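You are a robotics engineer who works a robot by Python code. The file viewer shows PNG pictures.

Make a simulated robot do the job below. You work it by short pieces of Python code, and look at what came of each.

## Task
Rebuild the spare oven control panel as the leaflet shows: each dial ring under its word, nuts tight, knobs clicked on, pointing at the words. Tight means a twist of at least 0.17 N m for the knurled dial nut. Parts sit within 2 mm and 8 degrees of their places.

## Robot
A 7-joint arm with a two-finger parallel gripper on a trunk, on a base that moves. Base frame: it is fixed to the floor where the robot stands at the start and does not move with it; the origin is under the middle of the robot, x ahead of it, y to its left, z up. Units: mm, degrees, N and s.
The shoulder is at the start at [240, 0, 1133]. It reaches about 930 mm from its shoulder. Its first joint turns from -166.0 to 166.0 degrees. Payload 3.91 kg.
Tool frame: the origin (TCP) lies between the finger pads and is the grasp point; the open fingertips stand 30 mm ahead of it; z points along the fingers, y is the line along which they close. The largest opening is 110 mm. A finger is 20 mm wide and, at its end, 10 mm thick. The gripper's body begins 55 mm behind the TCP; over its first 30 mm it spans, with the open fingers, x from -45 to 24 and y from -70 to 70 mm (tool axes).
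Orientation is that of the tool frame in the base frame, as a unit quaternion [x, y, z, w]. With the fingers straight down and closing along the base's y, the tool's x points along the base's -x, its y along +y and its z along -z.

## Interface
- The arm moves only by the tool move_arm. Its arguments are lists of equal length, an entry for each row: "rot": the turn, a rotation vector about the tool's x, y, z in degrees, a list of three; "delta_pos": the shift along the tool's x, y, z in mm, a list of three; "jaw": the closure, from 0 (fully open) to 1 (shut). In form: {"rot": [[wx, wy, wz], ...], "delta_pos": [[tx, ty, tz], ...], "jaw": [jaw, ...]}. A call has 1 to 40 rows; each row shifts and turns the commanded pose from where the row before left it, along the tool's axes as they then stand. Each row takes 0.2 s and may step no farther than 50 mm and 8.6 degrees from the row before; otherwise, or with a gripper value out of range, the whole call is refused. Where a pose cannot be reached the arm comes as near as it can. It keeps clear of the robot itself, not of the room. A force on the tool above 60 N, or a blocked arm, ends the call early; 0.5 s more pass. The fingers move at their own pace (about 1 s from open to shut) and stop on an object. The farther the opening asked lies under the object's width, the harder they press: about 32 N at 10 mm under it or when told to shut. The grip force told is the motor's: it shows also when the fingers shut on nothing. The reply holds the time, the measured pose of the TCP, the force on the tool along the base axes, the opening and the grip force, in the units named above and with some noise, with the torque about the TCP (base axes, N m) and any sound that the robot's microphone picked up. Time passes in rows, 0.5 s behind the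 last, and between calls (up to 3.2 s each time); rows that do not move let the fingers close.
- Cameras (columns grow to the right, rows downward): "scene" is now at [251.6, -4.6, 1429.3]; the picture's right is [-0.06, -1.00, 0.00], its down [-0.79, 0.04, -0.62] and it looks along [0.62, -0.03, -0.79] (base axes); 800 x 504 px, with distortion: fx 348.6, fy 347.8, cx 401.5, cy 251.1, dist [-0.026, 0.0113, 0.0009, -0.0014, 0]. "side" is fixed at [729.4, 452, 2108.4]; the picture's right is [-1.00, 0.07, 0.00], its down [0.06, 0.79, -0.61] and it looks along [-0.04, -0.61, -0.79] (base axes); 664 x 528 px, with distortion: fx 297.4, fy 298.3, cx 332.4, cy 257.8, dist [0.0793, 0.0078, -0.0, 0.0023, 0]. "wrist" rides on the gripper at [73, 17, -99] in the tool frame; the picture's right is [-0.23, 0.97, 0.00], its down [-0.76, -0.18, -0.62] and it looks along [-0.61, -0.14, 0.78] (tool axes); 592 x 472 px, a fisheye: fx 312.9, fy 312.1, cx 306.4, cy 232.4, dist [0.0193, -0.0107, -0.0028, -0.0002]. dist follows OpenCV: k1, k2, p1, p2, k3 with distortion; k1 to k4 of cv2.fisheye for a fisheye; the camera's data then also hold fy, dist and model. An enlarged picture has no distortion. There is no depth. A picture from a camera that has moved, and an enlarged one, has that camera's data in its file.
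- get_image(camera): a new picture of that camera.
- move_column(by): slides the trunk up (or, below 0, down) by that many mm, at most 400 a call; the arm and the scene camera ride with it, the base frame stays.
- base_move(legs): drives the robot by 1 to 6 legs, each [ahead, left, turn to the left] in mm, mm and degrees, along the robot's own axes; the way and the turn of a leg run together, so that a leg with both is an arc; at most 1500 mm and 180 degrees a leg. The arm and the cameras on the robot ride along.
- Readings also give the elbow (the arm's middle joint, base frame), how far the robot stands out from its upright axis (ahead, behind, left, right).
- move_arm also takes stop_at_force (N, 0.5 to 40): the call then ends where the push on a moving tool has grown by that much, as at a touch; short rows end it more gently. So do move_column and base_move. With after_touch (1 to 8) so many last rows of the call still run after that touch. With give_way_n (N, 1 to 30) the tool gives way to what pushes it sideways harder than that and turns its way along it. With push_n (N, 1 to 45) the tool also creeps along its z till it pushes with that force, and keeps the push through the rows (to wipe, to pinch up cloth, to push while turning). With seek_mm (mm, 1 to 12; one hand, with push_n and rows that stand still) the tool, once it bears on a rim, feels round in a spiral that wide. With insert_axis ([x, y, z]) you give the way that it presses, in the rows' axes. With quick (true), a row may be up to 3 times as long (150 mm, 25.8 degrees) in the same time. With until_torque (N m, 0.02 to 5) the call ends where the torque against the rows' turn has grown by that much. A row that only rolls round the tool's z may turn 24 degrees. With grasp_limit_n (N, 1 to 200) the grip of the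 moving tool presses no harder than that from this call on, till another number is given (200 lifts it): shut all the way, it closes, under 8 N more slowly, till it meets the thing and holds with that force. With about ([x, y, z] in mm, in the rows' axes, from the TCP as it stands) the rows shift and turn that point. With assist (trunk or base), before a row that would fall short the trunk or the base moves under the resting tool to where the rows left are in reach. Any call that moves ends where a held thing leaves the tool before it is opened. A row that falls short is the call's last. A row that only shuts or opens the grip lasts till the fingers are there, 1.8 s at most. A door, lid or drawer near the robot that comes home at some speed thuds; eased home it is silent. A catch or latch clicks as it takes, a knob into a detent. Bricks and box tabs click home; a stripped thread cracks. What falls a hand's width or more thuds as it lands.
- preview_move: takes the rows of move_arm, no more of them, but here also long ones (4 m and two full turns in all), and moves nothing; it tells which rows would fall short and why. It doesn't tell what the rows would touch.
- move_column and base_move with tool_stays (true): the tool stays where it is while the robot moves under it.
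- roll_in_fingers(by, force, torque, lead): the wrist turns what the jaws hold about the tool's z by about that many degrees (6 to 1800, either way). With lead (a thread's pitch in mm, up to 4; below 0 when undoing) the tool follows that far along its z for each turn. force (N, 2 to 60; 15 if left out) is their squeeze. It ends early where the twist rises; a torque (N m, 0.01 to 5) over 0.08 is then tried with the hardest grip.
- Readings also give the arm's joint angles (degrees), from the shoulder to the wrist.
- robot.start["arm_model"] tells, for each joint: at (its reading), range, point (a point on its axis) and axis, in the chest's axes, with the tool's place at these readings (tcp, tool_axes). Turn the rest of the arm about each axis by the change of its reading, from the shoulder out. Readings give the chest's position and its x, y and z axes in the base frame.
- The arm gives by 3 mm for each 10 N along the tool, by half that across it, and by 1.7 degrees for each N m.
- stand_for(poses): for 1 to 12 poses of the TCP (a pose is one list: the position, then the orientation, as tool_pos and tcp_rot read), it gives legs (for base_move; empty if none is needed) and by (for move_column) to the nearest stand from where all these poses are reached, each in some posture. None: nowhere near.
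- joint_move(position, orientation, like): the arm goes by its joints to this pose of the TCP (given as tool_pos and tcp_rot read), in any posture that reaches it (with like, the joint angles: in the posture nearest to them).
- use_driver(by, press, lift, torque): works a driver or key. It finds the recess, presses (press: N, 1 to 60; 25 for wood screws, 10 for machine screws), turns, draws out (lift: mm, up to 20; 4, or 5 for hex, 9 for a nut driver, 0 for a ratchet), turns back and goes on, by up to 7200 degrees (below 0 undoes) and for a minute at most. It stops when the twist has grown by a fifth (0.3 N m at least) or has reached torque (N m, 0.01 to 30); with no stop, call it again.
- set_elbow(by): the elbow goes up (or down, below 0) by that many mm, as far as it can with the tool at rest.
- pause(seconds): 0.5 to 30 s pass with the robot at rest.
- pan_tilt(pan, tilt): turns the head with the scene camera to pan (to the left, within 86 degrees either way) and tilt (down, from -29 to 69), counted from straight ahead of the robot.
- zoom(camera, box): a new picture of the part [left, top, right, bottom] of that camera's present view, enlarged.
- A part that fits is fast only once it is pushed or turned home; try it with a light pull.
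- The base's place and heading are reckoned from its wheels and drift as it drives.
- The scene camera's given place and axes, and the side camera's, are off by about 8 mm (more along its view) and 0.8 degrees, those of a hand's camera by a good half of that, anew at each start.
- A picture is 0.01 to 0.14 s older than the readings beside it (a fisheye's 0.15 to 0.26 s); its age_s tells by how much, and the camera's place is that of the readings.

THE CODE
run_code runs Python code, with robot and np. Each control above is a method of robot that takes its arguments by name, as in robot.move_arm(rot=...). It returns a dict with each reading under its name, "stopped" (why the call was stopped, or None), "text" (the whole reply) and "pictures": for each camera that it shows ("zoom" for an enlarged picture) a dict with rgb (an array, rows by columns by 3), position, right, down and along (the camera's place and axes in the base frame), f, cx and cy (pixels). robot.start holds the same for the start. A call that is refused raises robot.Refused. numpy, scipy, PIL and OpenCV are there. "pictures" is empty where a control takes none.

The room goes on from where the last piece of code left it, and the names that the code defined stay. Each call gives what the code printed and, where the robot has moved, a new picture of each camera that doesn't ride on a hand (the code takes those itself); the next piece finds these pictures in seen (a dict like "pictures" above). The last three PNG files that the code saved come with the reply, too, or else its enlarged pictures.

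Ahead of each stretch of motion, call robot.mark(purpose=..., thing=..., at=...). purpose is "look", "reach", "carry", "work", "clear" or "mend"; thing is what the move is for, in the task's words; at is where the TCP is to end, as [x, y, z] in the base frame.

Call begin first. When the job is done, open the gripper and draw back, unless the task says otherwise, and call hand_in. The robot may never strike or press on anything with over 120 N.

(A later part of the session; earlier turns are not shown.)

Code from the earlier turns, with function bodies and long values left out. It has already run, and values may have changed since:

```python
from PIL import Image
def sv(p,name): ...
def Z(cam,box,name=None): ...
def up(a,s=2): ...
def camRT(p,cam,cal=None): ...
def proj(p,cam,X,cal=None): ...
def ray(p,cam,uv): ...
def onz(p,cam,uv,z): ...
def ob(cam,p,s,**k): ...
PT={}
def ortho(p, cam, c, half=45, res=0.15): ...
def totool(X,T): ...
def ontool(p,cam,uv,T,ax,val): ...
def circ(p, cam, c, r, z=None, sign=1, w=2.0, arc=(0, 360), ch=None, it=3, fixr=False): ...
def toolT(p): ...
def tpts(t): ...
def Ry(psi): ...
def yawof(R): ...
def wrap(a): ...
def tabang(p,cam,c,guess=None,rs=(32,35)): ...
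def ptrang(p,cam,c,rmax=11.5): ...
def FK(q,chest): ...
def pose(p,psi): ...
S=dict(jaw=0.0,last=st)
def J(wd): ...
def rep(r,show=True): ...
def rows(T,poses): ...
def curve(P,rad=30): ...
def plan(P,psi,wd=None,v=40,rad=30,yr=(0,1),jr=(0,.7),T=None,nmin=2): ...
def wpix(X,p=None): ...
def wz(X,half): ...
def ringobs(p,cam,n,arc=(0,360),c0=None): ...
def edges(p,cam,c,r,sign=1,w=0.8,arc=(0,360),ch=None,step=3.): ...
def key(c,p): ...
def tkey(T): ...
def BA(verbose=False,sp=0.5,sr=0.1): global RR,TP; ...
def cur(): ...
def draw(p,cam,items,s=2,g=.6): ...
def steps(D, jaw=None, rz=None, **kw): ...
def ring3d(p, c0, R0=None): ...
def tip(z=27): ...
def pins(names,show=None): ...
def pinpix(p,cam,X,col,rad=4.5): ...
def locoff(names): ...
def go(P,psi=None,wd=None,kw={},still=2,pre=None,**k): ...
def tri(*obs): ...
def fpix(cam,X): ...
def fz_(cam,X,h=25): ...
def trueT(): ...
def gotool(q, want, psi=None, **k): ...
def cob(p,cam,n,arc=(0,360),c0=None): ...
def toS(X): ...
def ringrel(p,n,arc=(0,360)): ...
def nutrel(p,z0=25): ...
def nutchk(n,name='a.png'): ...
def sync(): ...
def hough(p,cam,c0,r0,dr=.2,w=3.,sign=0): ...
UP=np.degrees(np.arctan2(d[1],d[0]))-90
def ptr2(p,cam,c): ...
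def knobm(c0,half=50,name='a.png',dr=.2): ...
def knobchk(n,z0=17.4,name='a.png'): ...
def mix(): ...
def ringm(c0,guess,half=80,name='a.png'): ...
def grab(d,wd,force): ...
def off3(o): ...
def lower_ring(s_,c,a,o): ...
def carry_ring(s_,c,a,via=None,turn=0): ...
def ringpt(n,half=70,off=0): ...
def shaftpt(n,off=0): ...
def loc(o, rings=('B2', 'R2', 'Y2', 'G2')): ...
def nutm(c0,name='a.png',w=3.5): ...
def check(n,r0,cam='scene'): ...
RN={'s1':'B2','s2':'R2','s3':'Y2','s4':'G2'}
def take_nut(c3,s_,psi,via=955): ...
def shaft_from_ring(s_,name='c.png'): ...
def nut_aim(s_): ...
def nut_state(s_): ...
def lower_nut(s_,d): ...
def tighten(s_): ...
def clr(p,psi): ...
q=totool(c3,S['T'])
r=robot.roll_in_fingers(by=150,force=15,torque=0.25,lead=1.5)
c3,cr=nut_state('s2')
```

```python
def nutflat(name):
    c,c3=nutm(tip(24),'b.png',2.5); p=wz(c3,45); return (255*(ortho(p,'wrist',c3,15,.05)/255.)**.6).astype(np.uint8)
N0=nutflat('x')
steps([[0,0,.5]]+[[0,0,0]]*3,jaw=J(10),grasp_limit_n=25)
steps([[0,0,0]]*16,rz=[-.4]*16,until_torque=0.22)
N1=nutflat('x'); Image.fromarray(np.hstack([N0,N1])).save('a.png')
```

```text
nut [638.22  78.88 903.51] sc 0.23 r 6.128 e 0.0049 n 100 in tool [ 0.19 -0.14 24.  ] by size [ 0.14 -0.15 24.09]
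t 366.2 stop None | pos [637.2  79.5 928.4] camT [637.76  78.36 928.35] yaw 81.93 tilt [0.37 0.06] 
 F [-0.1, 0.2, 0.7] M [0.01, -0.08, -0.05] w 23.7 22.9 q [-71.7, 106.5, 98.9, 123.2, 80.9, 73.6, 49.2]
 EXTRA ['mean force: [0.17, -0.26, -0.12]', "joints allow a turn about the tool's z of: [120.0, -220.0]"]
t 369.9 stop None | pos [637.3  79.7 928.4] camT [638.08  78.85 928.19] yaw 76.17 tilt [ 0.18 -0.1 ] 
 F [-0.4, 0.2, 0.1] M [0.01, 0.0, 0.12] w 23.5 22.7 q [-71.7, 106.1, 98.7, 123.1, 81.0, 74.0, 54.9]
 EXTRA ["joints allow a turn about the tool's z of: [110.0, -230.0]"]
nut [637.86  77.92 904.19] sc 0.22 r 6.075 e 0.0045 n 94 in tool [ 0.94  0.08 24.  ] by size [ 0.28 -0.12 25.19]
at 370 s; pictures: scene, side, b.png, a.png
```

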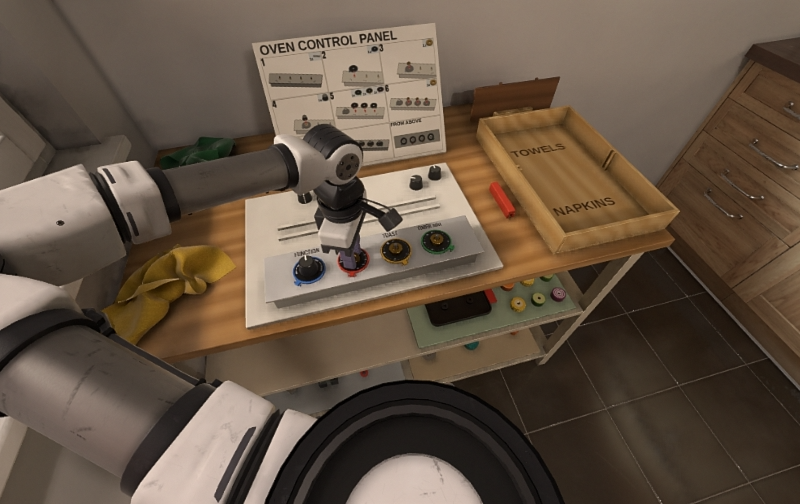

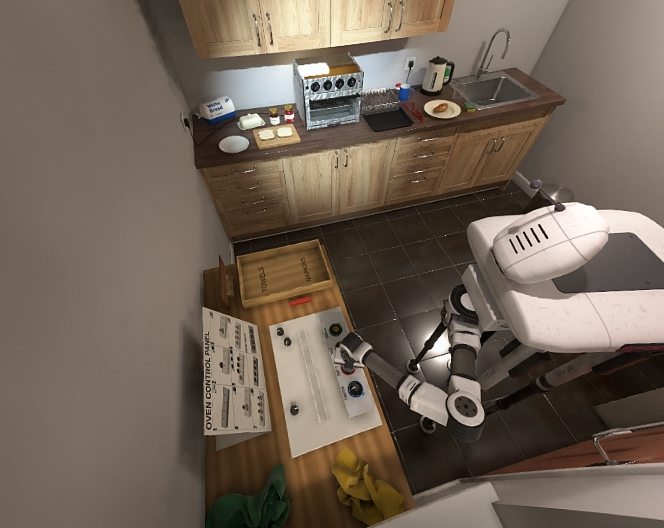

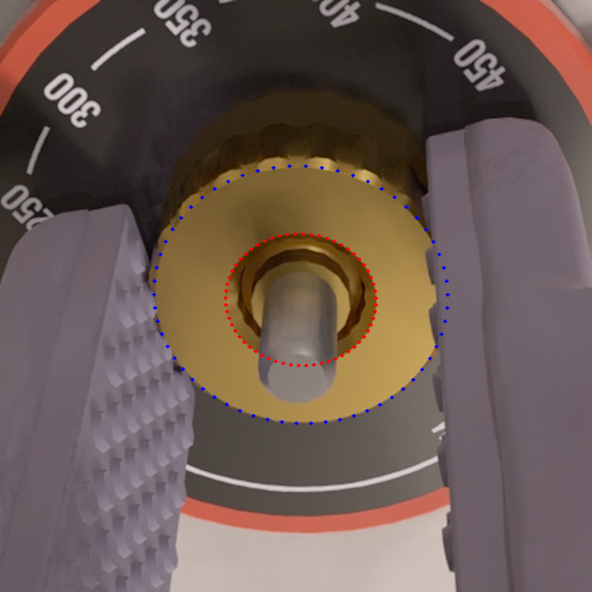

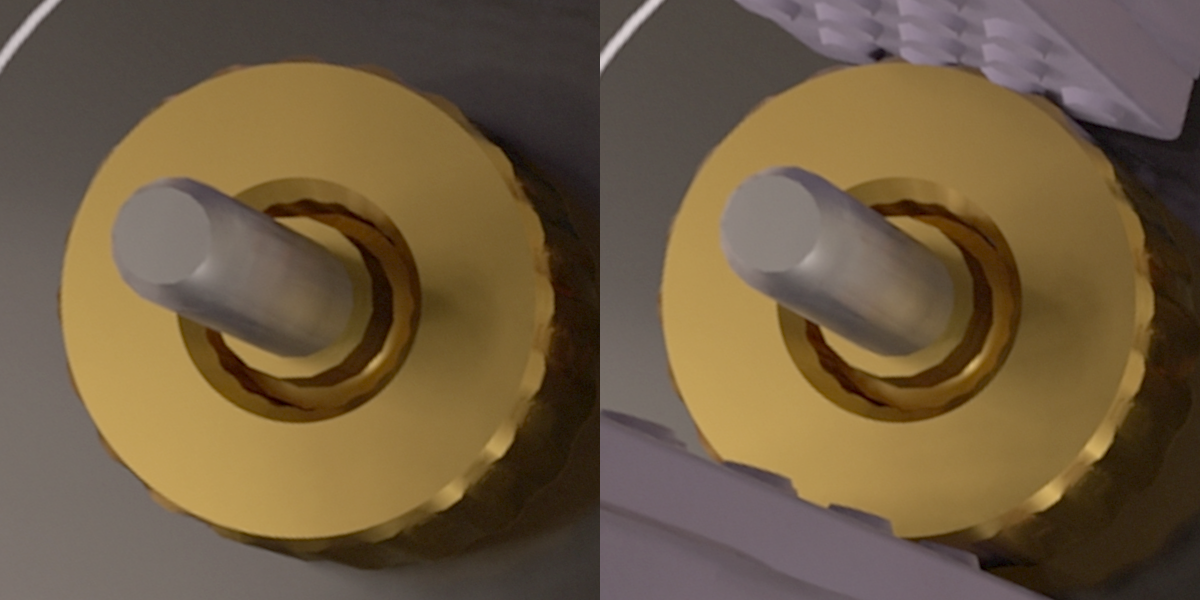

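```python
steps([[0,0,0]]*3,jaw=1.0,grasp_limit_n=200)
```

```text
t 370.7 stop None | pos [637.3  79.8 928.4] camT [637.57  79.33 928.14] yaw 75.84 tilt [ 0.18 -0.06] 
 F [-0.8, -0.3, -0.6] M [0.01, -0.1, 0.09] w 23.4 31.4 q [-71.7, 106.1, 98.7, 123.1, 81.0, 74.0, 55.3]
 EXTRA ['mean force: [-0.05, 0.34, 0.03]', "joints allow a turn about the tool's z of: [110.0, -230.0]"]
at 371 s; pictures: scene, side
```

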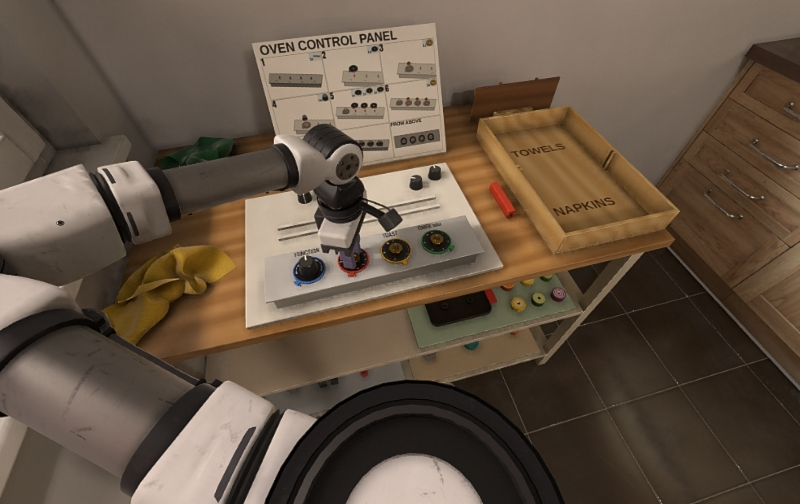

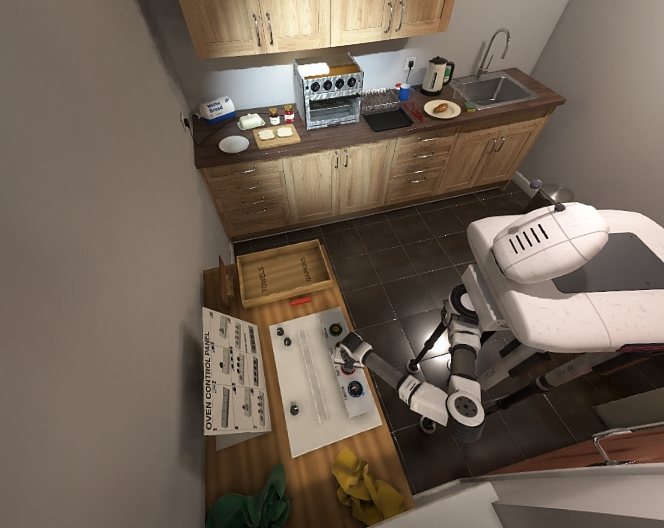

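```python
steps([[0,0,0]]*20,rz=[-1.5]*20,until_torque=0.19); sync(); S['jaw']=1.0
N2=nutflat('x'); Image.fromarray(np.hstack([N1,N2])).save('a.png')
```

```text
t 371.9 stop stopped in row 3: the torque grew by the amount asked; the commanded pose is now the measured one | pos [637.4  79.9 928.4] camT [637.82  78.32 927.91] yaw 72.65 tilt [ 0.19 -0.01] 
 F [-0.4, -0.1, 0.4] M [-0.06, -0.09, 0.02] w 23.5 31.8 q [-71.8, 105.9, 98.5, 123.0, 81.0, 74.2, 58.4]
 EXTRA ["joints allow a turn about the tool's z of: [110.0, -230.0]", 'stopped in row 3: the torque grew by the amount asked; the commanded pose is now the measured one']
psi 72.64709265775801
nut [637.48  77.26 903.91] sc 0.22 r 6.080 e 0.0047 n 87 in tool [ 1.13  0.08 24.  ] by size [ 0.52 -0.1  25.09]
at 372 s; pictures: scene, side, b.png, a.png
```

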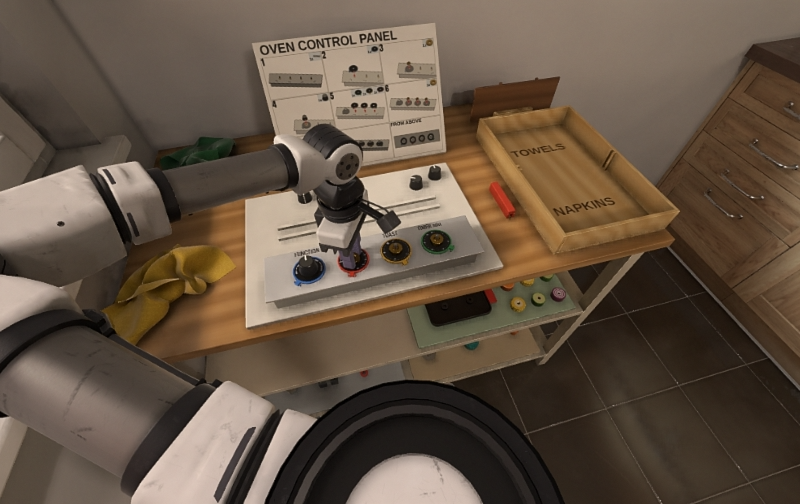

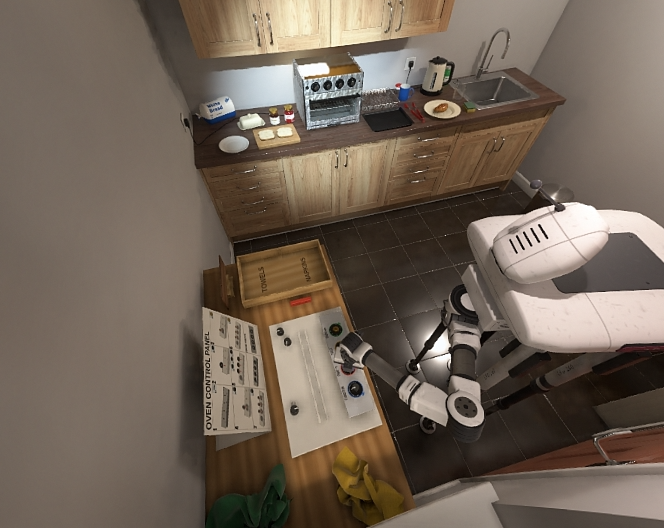

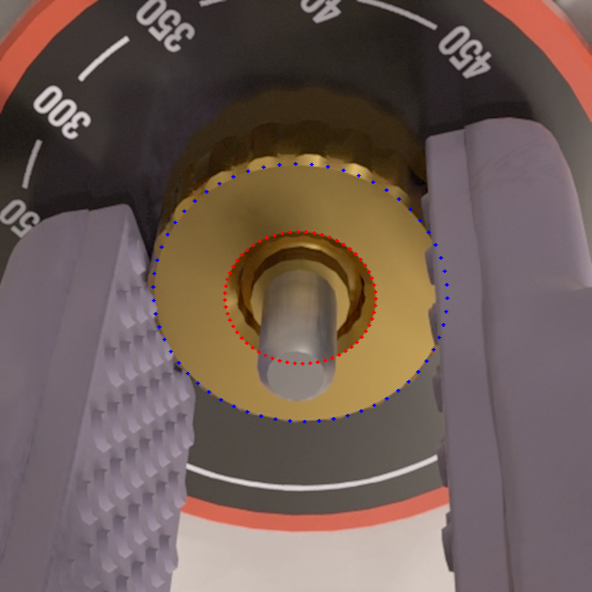

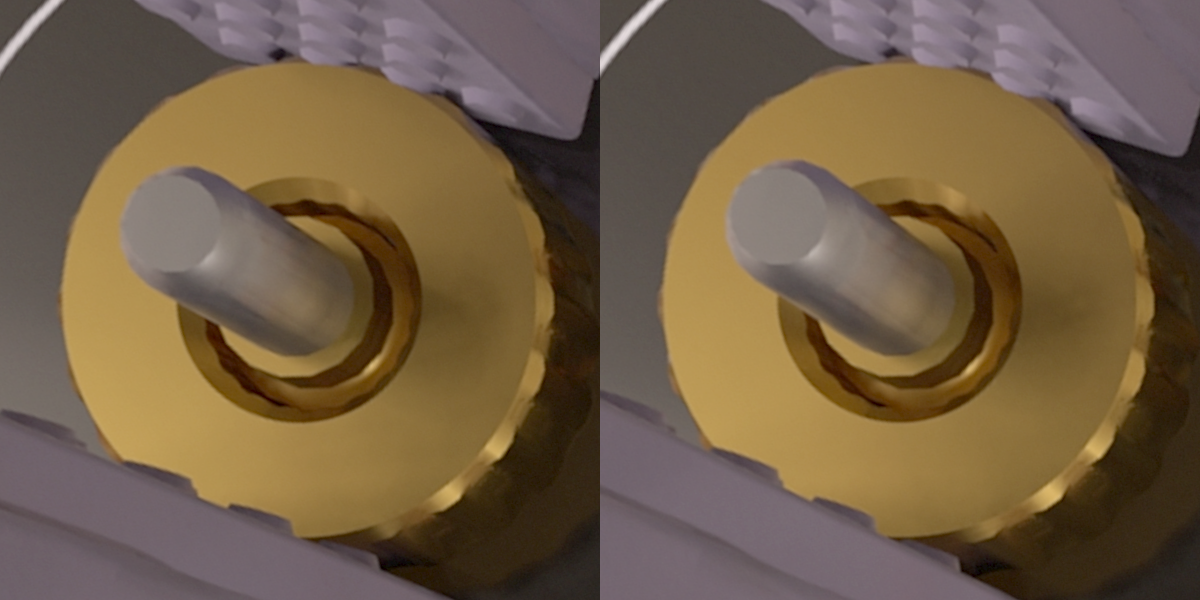

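```python
PT['R2']=np.r_[PT['s2'][:2]+[.72,.24],896.]
KA={}
for n in ['k2','k3','k4']:
    p=fz_('side',PT[n],30); h=hough(p,'side',PT[n],11.8,.1,w=3,sign=-1); KA[n]=ptrang(p,'side',h[1])[1]%360; print(n,h[0],h[1]-PT[n],KA[n]); assert h[0]>.12
robot.mark(purpose='clear',thing='knurled dial nut',at=S['last']['tool_pos'])
steps([[0,0,0]],jaw=J(40))
def reach_knob(n,psi,up_=975):
    t=mix(); k_=PT[n]; P=[[t[0],t[1],up_],[k_[0],k_[1],958],[k_[0],k_[1],914]]; k=dict(rad=32,yr=(0.12,0.85),jr=(0.15,0.7))
    pv=robot.preview_move(**plan(P,psi,47,**k))['text']; assert 'every row' in pv, pv
    robot.mark(purpose='reach',thing='knob',at=[k_[0],k_[1],892])
    go(P,psi,47,**k)
    return knobm(k_)
c,r_,a,p=reach_knob('k3',KA['k3'])
```

```text
k2 0.24602674161220073 [ 0.1 -0.3  0. ] 193.67161500727792
k3 0.24489358171043854 [-0.5 -0.4  0. ] 78.1868853885289
k4 0.2442563650221795 [ 0.1 -0.1  0. ] 12.27700500381859
t 372.6 stop None | pos [637.4  79.9 928.4] camT [637.8   78.34 927.91] yaw 72.65 tilt [ 0.18 -0.  ] 
 F [-1.1, 0.3, 0.0] M [0.02, 0.02, 0.02] w 40.1 0.1 q [-71.8, 105.9, 98.6, 123.0, 81.0, 74.2, 58.4]
 EXTRA ['mean force: [0.3, -0.02, 0.05]', "joints allow a turn about the tool's z of: [110.0, -230.0]"]
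aim [884.9 -56.9 914. ] 78.1868853885289 rows 14
t 375.4 stop None | pos [884.3 -54.4 911.9] camT [884.77 -57.07 913.74] yaw 78.20 tilt [-0.13  0.27] 
 F [-0.2, 0.6, 0.5] M [-0.01, -0.02, -0.01] w 47.3 0.0 q [-26.0, 96.8, 103.3, 63.9, 78.0, 81.5, 65.7]
 EXTRA ['mean force: [0.5, -0.17, -0.41]', "joints allow a turn about the tool's z of: [100.0, -240.0]"]
 elbow [577.0, 126.5, 1163.5] [945.0, 340.0, 340.0, 340.0]
knob [884.35 -58.03 874.5 ] sc 0.24 r 11.819 e 0.007 n 116 in tool [ 1.18  0.08 39.24] by size [ 1.47  0.17 38.66] ptr 78.5 rel 0.30
at 375 s; pictures: scene, side, a.png
```

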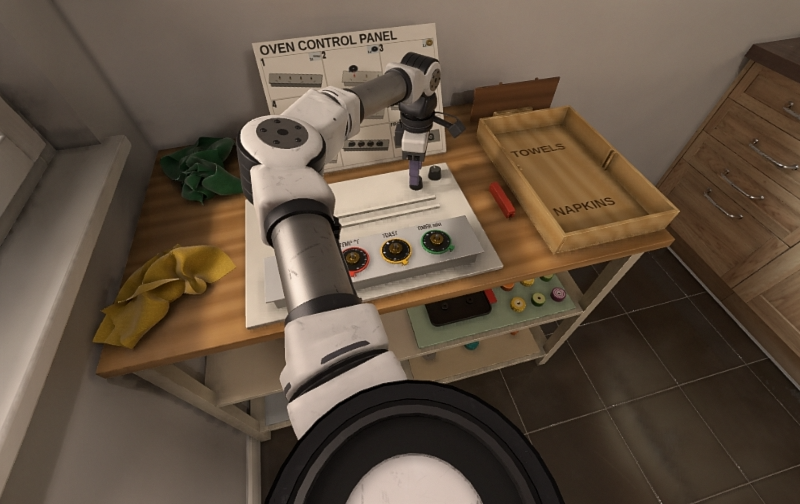

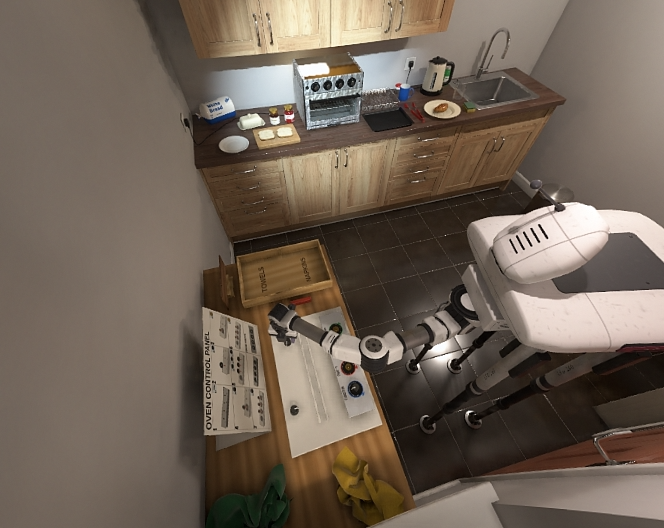

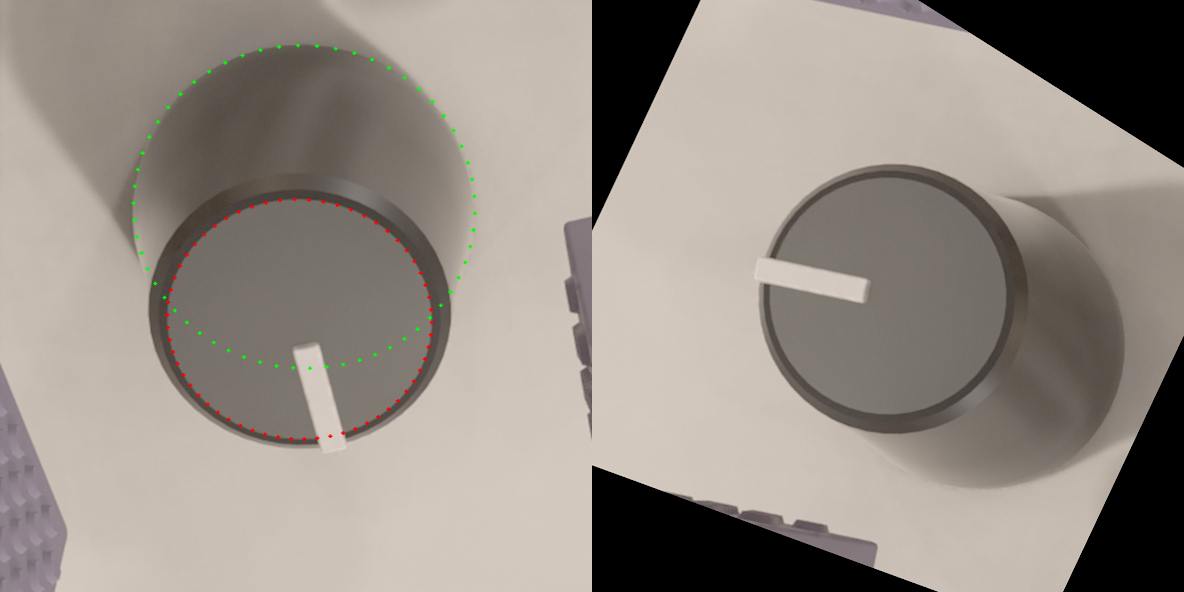

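```python
RK=11.785
def size(c,r,p):
    t=camRT(p,'wrist')[1]; return t+(c-t)*RK/r
def take_knob(c,r_,p,s_,turn=None,via=955):
    grab(gotool(totool(size(c,r_,p),S['T']),[0,0,17.4]),15,25)
    c,r_,a,p=knobm(tip(17.4),60,'b.png'); q=totool(size(c,r_,p),S['T']); assert 27.5<S['last']['grip_width']<31.5 and np.linalg.norm(q-[0,0,17.4])<2
    da=wrap(UP-a) if turn is None else (UP-a)%360; psi=S['psi']+da
    t=mix(); e=PT[s_]-Ry(psi)@q*[1,1,0]
    P=[[t[0],t[1],via],[e[0],e[1],982],[e[0],e[1],960]]; k=dict(rad=35,yr=(.1,.94))
    pv=robot.preview_move(**plan(P,psi,**k))['text']; assert 'every row' in pv, pv
    robot.mark(purpose='carry',thing='knob',at=[e[0],e[1],938])
    go(P,psi,**k)
    c,r_,a,p=knobm(tip(q[2]),60,'b.png'); c=size(c,r_,p); sh,cr=shaft_from_ring(s_); print('shaft-knob',sh-c,'ptr err',wrap(a-UP)); return sh-c,wrap(UP-a)
d,da=take_knob(c,r_,p,'s4')
```

```text
t 378.0 stop None | pos [884.6 -58.6 891.5] camT [885.76 -58.55 891.46] yaw 78.20 tilt [-0.2   0.22] 
 F [0.3, -0.5, 0.3] M [0.0, 0.01, 0.01] w 28.9 25.2 q [-25.6, 95.1, 104.2, 63.6, 79.0, 79.9, 65.5]
 EXTRA ['mean force: [0.07, 0.02, -0.03]', "joints allow a turn about the tool's z of: [100.0, -240.0]"]
knob [885.9  -58.07 874.06] sc 0.24 r 11.797 e 0.007 n 116 in tool [-0.44 -0.11 17.4 ] by size [-0.36 -0.08 17.28] ptr 78.5 rel 0.30
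aim [674.07 -80.24 960.  ] 12.46725429164188 rows 14
t 380.9 stop None | pos [674.1 -80.1 959.2] camT [673.16 -79.18 958.82] yaw 12.81 tilt [ 0.4  -0.22] 
 F [-0.2, -0.4, -0.2] M [0.0, 0.02, -0.01] w 28.9 24.7 q [-47.8, 103.2, 93.3, 116.1, 79.7, 81.1, 100.0]
 EXTRA ['mean force: [0.7, 0.41, -0.23]', "joints allow a turn about the tool's z of: [70.0, -280.0]"]
 elbow [502.7, 234.3, 1214.6] [721.0, 340.0, 340.0, 340.0]
knob [673.68 -79.25 941.54] sc 0.24 r 11.802 e 0.030 n 116 in tool [-0.39 -0.09 17.28] by size [-0.29 -0.06 17.1 ] ptr 13.0 rel 0.19
ring [ 0.17 -0.36  0.24] in tool [-0.93 -0.86 62.59] e 0.016 69
shaft-knob [  1.04  -1.36 -27.18] ptr err 0.21963109688704208
at 381 s; pictures: scene, side, b.png, c.png
```

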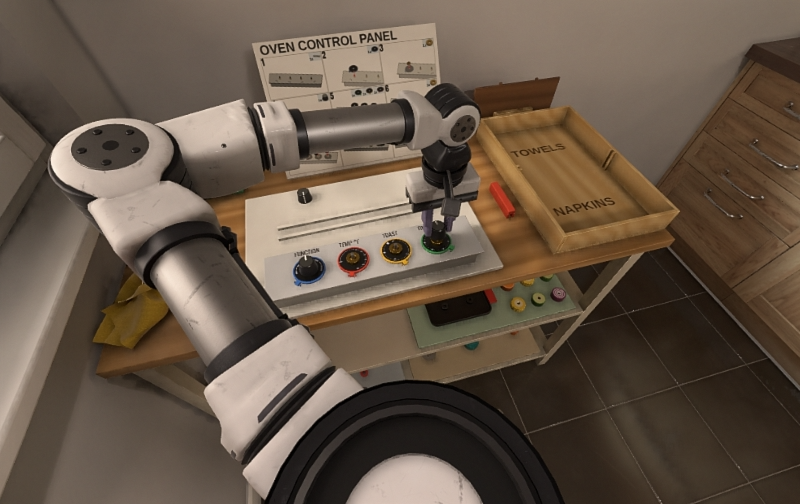

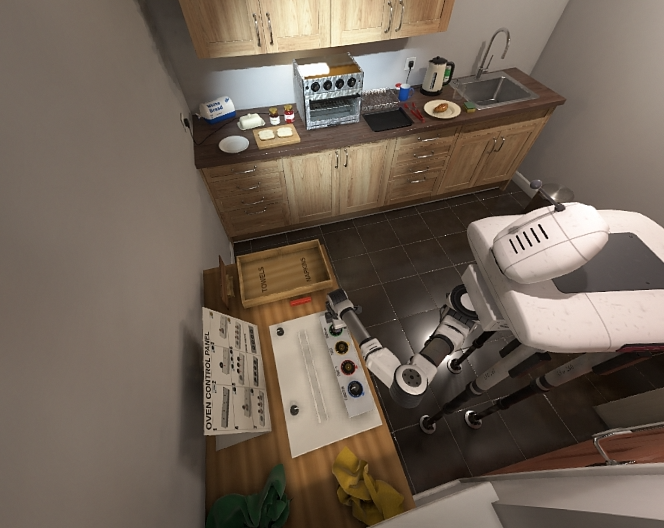

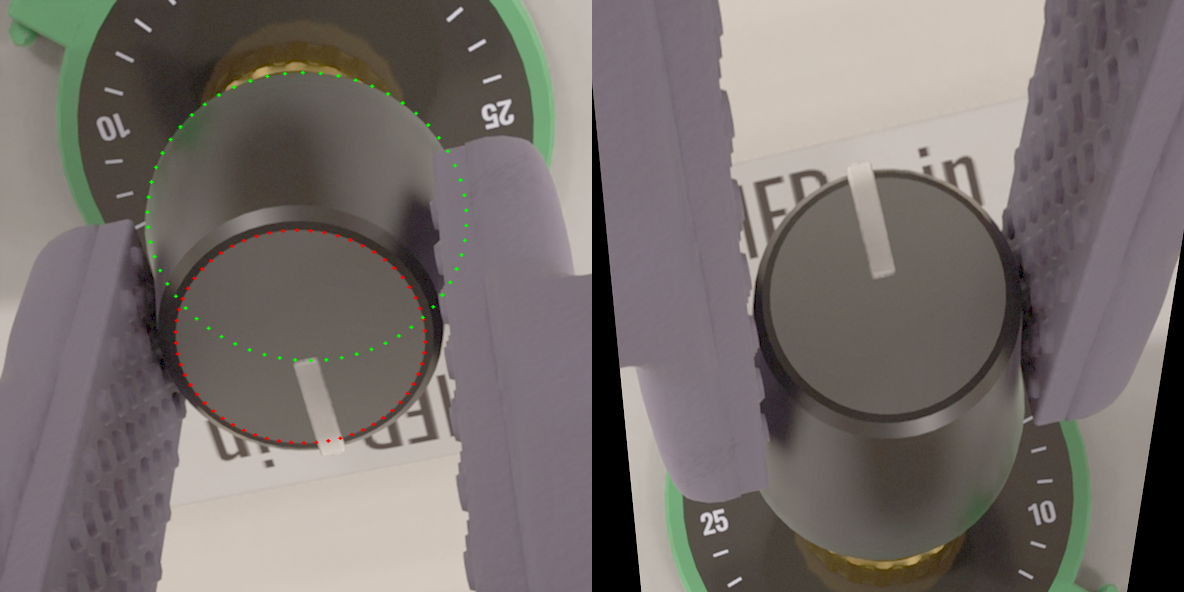

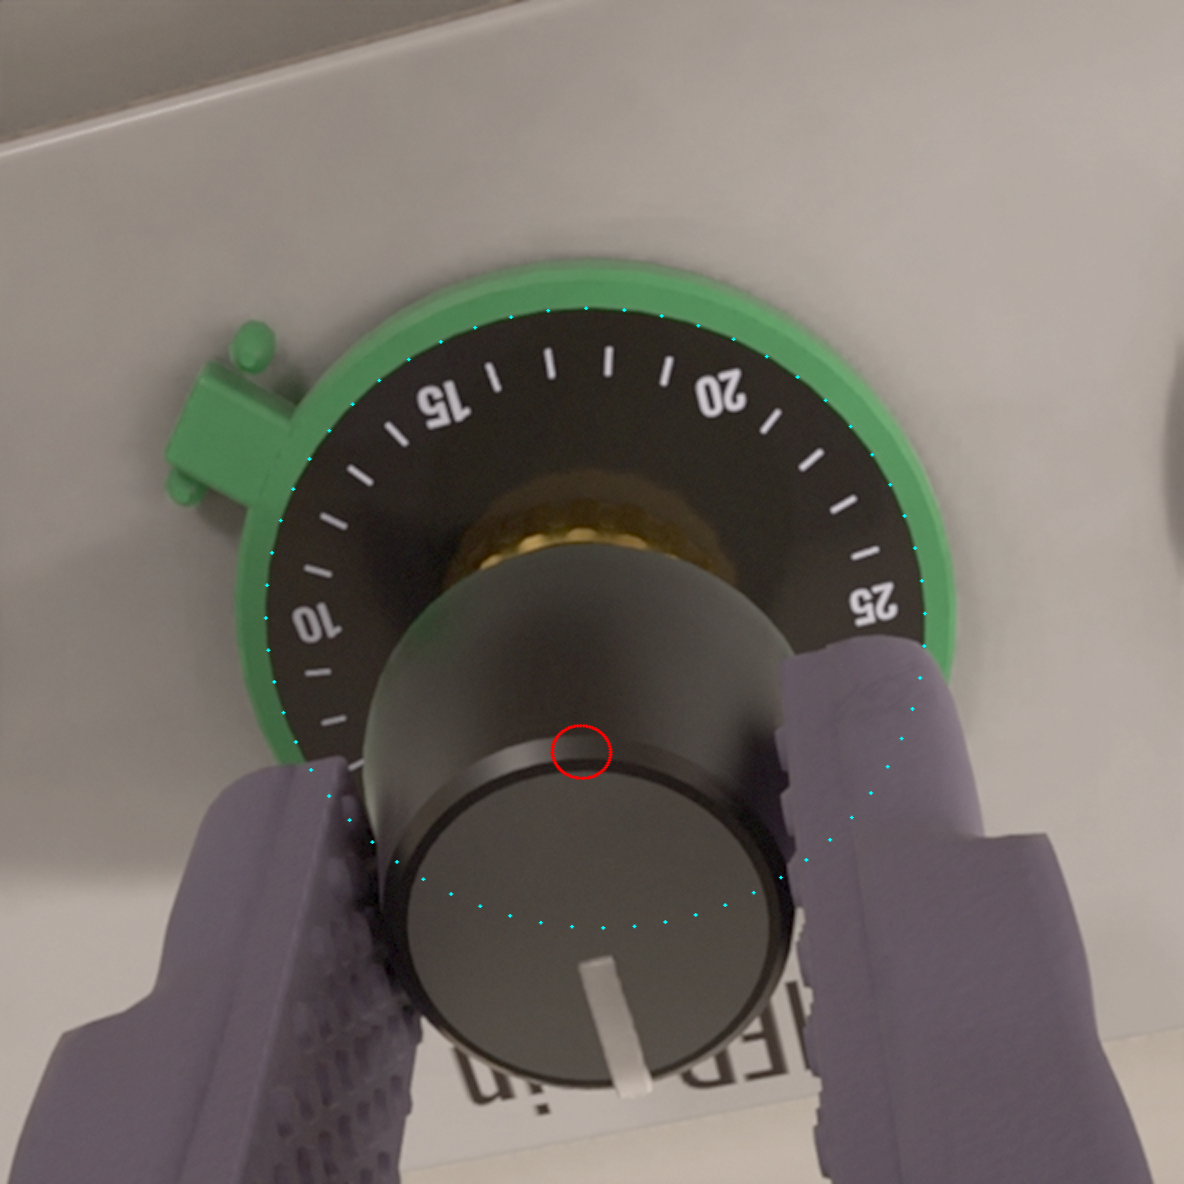

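```python
def press_knob(s_,d,da):
    assert np.linalg.norm(d[:2])<3.5 and abs(da)<4
    h=-d[2]-7.3; k=(h-4)/16
    r=steps([[d[0]*.9,d[1]*.9,-1.5*k],[0,0,-2.5*k],[0,0,-3*k],[0,0,-3*k],[0,0,-2.5*k],[0,0,-2*k],[0,0,-1.5*k]]+[[0,0,-1.2]]*8,rz=[da]+[0]*14,stop_at_force=7)
    c,cr=knobchk(RN[s_])
    if 'snap' in r['text'] and c[2]-cr[2]<26.4:
        robot.mark(purpose='work',thing='knob',at=S['last']['tool_pos'])
        steps([[0,0,1.1],[0,0,0],[0,0,0],[0,0,0]]); c,cr=knobchk(RN[s_])
press_knob('s4',d,da)
```

```text
t 384.4 stop stopped in row 15: the force on the tool changed by as much as was asked; the commanded pose now lies on the row's line, as far along as the tool got | pos [672.7 -80.9 938.1] camT [675.4  -79.26 938.55] yaw 12.36 tilt [0.42 0.01] 
 F [-0.5, 0.4, 0.1] M [0.07, 0.01, 0.02] w 28.9 25.5 q [-47.1, 101.8, 95.6, 116.1, 82.0, 79.7, 100.0]
 EXTRA ["joints allow a turn about the tool's z of: [70.0, -280.0]", 'heard: snap', "stopped in row 15: the force on the tool changed by as much as was asked; the commanded pose now lies on the row's line, as far along as the tool got"]
knob [676.06 -79.32 921.15] sc 0.23 r 11.807 e 0.007 n 116 in tool [-0.51 -0.17 17.4 ] by size [-0.37 -0.13 17.18] ptr 12.25 rel -0.11
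ring in tool [-0.44  0.33 42.71] 0.014308387730533667 67 knob - ring [-0.16 -0.47 25.53]
t 385.3 stop None | pos [672.7 -80.9 938.1] camT [675.37 -79.26 938.63] yaw 12.36 tilt [0.41 0.01] 
 F [-0.2, 0.2, -2.5] M [0.05, -0.01, -0.02] w 28.9 25.0 q [-47.1, 101.8, 95.6, 116.1, 81.9, 79.7, 100.0]
 EXTRA ['mean force: [0.12, -0.3, -2.75]', "joints allow a turn about the tool's z of: [70.0, -280.0]"]
knob [676.03 -79.32 921.23] sc 0.24 r 11.806 e 0.006 n 116 in tool [-0.5  -0.17 17.4 ] by size [-0.38 -0.14 17.19] ptr 12.5 rel 0.14
ring in tool [-0.43  0.33 42.69] 0.01500130516869902 67 knob - ring [-0.14 -0.47 25.5 ]
at 385 s; pictures: scene, side, b.png, a.png
```

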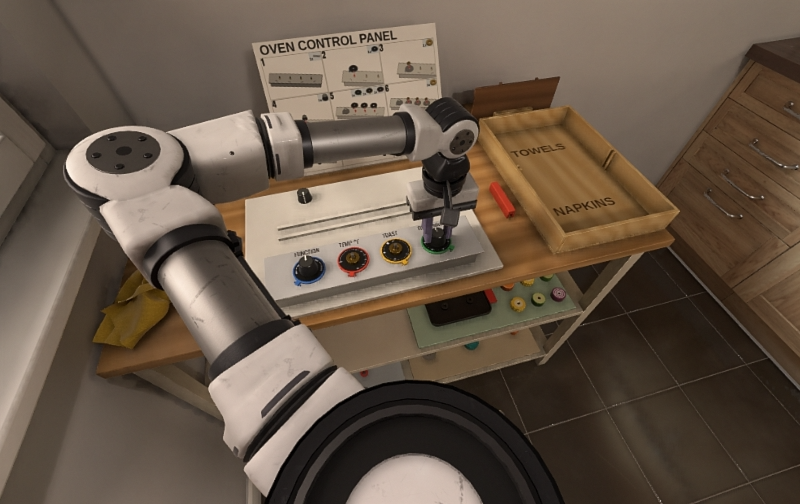

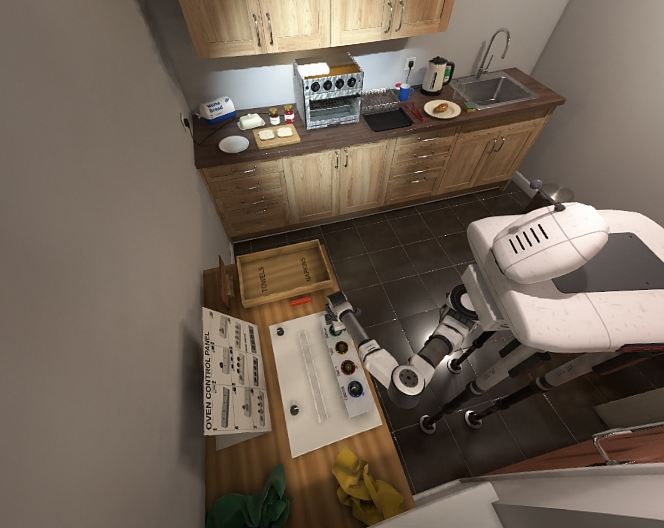

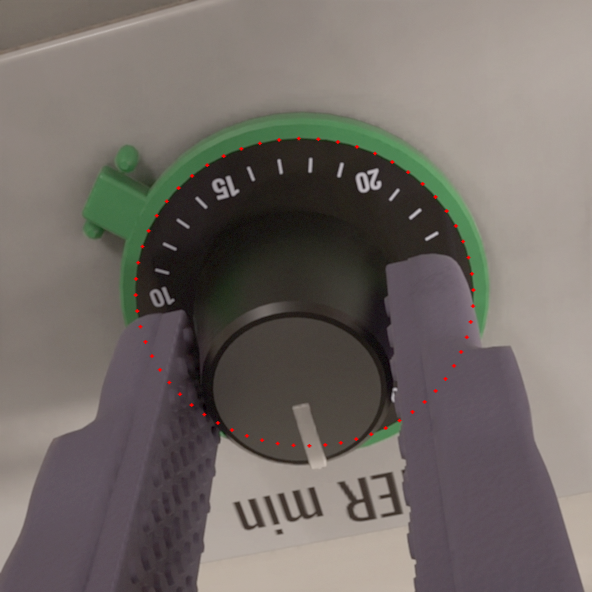

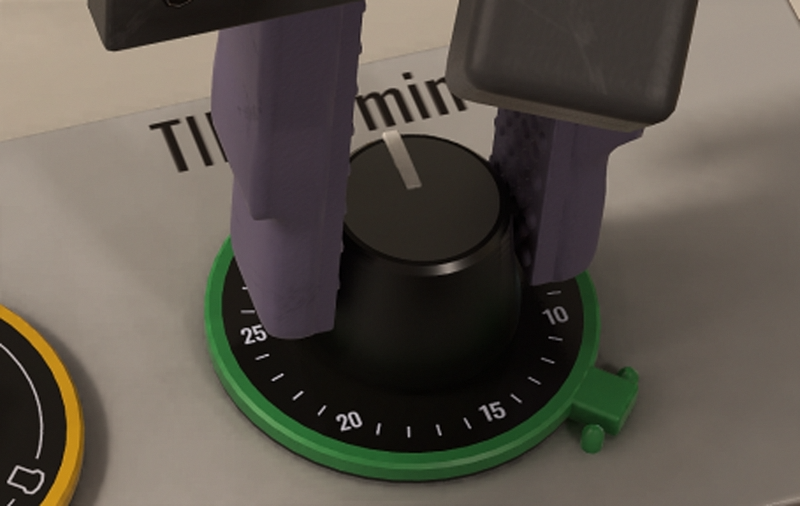

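```python
def knobcheck_side(n):
    p=fz_('side',PT[n],30); h=hough(p,'side',PT[n],11.8,.1,w=3,sign=-1); KA[n]=ptrang(p,'side',h[1])[1]%360; print(n,h[0],h[1]-PT[n],KA[n]); assert h[0]>.15
robot.mark(purpose='clear',thing='knob',at=S['last']['tool_pos'])
steps([[0,0,0]],jaw=J(44))
knobcheck_side('k4')
c,r_,a,p=reach_knob('k4',KA['k4'],980)
```

```text
t 386.1 stop None | pos [673.8 -80.  939.3] camT [674.73 -80.06 937.12] yaw 12.31 tilt [0.32 0.05] 
 F [-0.4, -0.4, -0.4] M [0.0, -0.01, -0.01] w 43.8 0.1 q [-47.1, 101.9, 95.5, 116.1, 81.8, 79.8, 100.0]
 EXTRA ['mean force: [-0.08, -0.3, -1.27]', "joints allow a turn about the tool's z of: [70.0, -280.0]"]
k4 0.24415657517744369 [ 0.1 -0.1  0. ] 12.25877470460269
aim [ 917.47 -105.41  914.  ] 12.25877470460269 rows 13
t 388.8 stop None | pos [ 917.8 -105.   913.4] camT [ 917.45 -104.87  913.59] yaw 12.29 tilt [-0.01 -0.29] 
 F [-0.6, 0.2, -0.6] M [-0.01, -0.05, -0.03] w 46.8 0.1 q [-15.1, 92.8, 99.0, 48.3, 81.7, 85.1, 135.0]
 EXTRA ['mean force: [0.43, 0.13, -0.24]', "joints allow a turn about the tool's z of: [30.0, -310.0]"]
 elbow [596.6, 61.8, 1144.5] [968.0, 340.0, 340.0, 340.0]
knob [ 918.19 -105.42  874.52] sc 0.23 r 11.855 e 0.007 n 116 in tool [-0.65 -0.51 39.08] by size [-0.23 -0.38 38.25] ptr 12.000000000000002 rel -0.29
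at 389 s; pictures: scene, side, a.png
```

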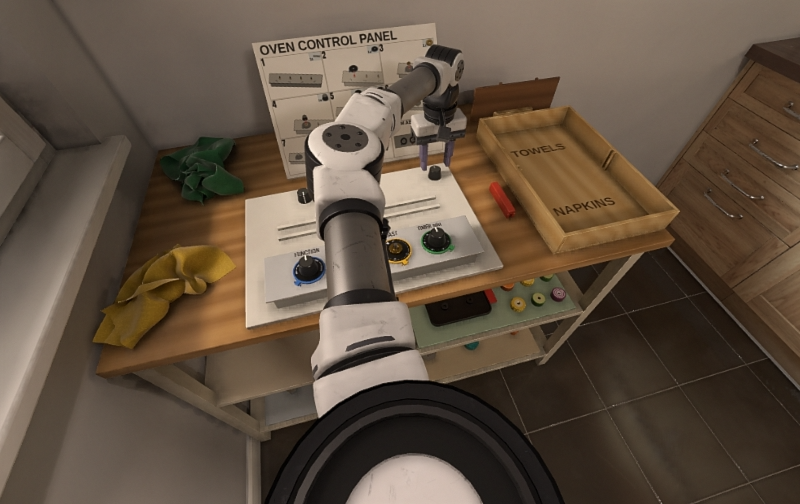

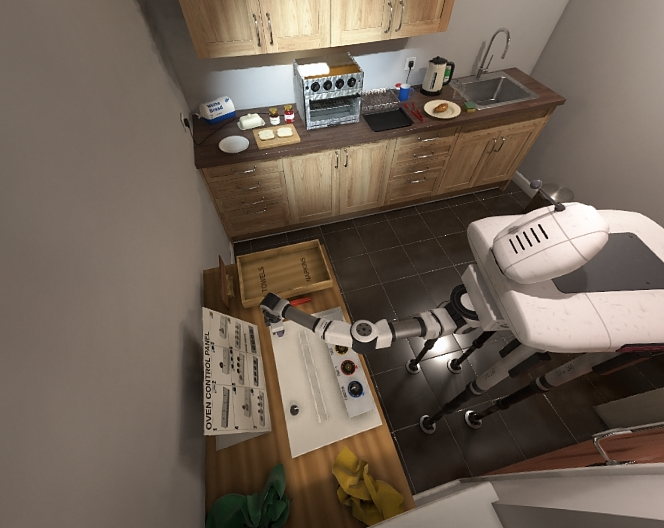

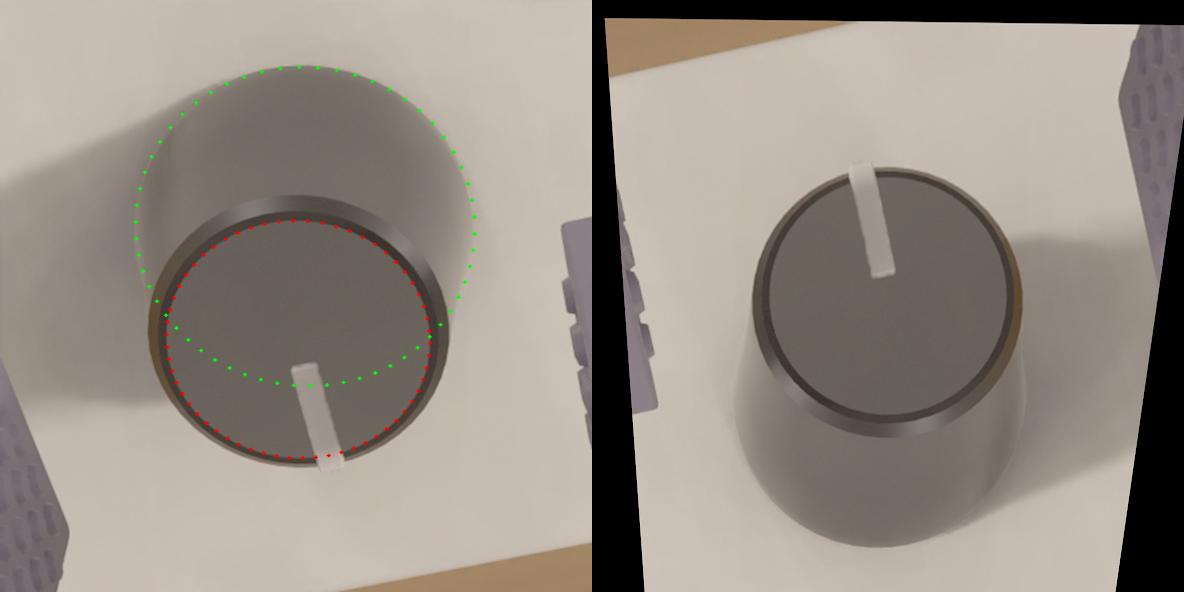

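```python
d,da=take_knob(c,r_,p,'s3',via=950)
```

```text
t 391.1 stop None | pos [ 917.  -105.3  891.7] camT [ 917.68 -105.12  891.61] yaw 12.31 tilt [ 0.   -0.22] 
 F [-0.1, 0.4, 0.0] M [0.03, 0.01, -0.01] w 29.0 25.1 q [-14.7, 91.2, 99.7, 47.8, 82.4, 83.5, 135.2]
 EXTRA ['mean force: [0.13, -0.11, 0.03]', "joints allow a turn about the tool's z of: [30.0, -310.0]"]
knob [ 917.94 -105.27  874.21] sc 0.23 r 11.762 e 0.008 n 116 in tool [-0.24 -0.13 17.4 ] by size [-0.37 -0.17 17.63] ptr 11.75 rel -0.56
aim [655.8   -0.49 960.  ] 13.289143607715648 rows 14
t 394.0 stop None | pos [656.3  -2.2 959.6] camT [657.32  -1.22 960.56] yaw 13.34 tilt [-0.03  0.04] 
 F [0.5, -0.4, -0.1] M [-0.01, 0.0, 0.0] w 29.0 25.5 q [-60.2, 102.9, 92.0, 120.5, 79.7, 82.0, 107.4]
 EXTRA ['mean force: [-0.37, -0.15, -0.19]', "joints allow a turn about the tool's z of: [60.0, -280.0]"]
 elbow [445.0, 284.8, 1208.4] [707.0, 340.0, 359.0, 340.0]
knob [657.74  -1.28 942.93] sc 0.24 r 11.781 e 0.011 n 116 in tool [-0.4  -0.17 17.63] by size [-0.42 -0.17 17.67] ptr 13.25 rel -0.09
ring [ 0.93 -0.    0.02] in tool [ 0.06  0.2  64.54] e 0.015 75
shaft-knob [ -0.62   0.71 -28.55] ptr err 0.4696310968870421
at 394 s; pictures: scene, side, b.png, c.png
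```

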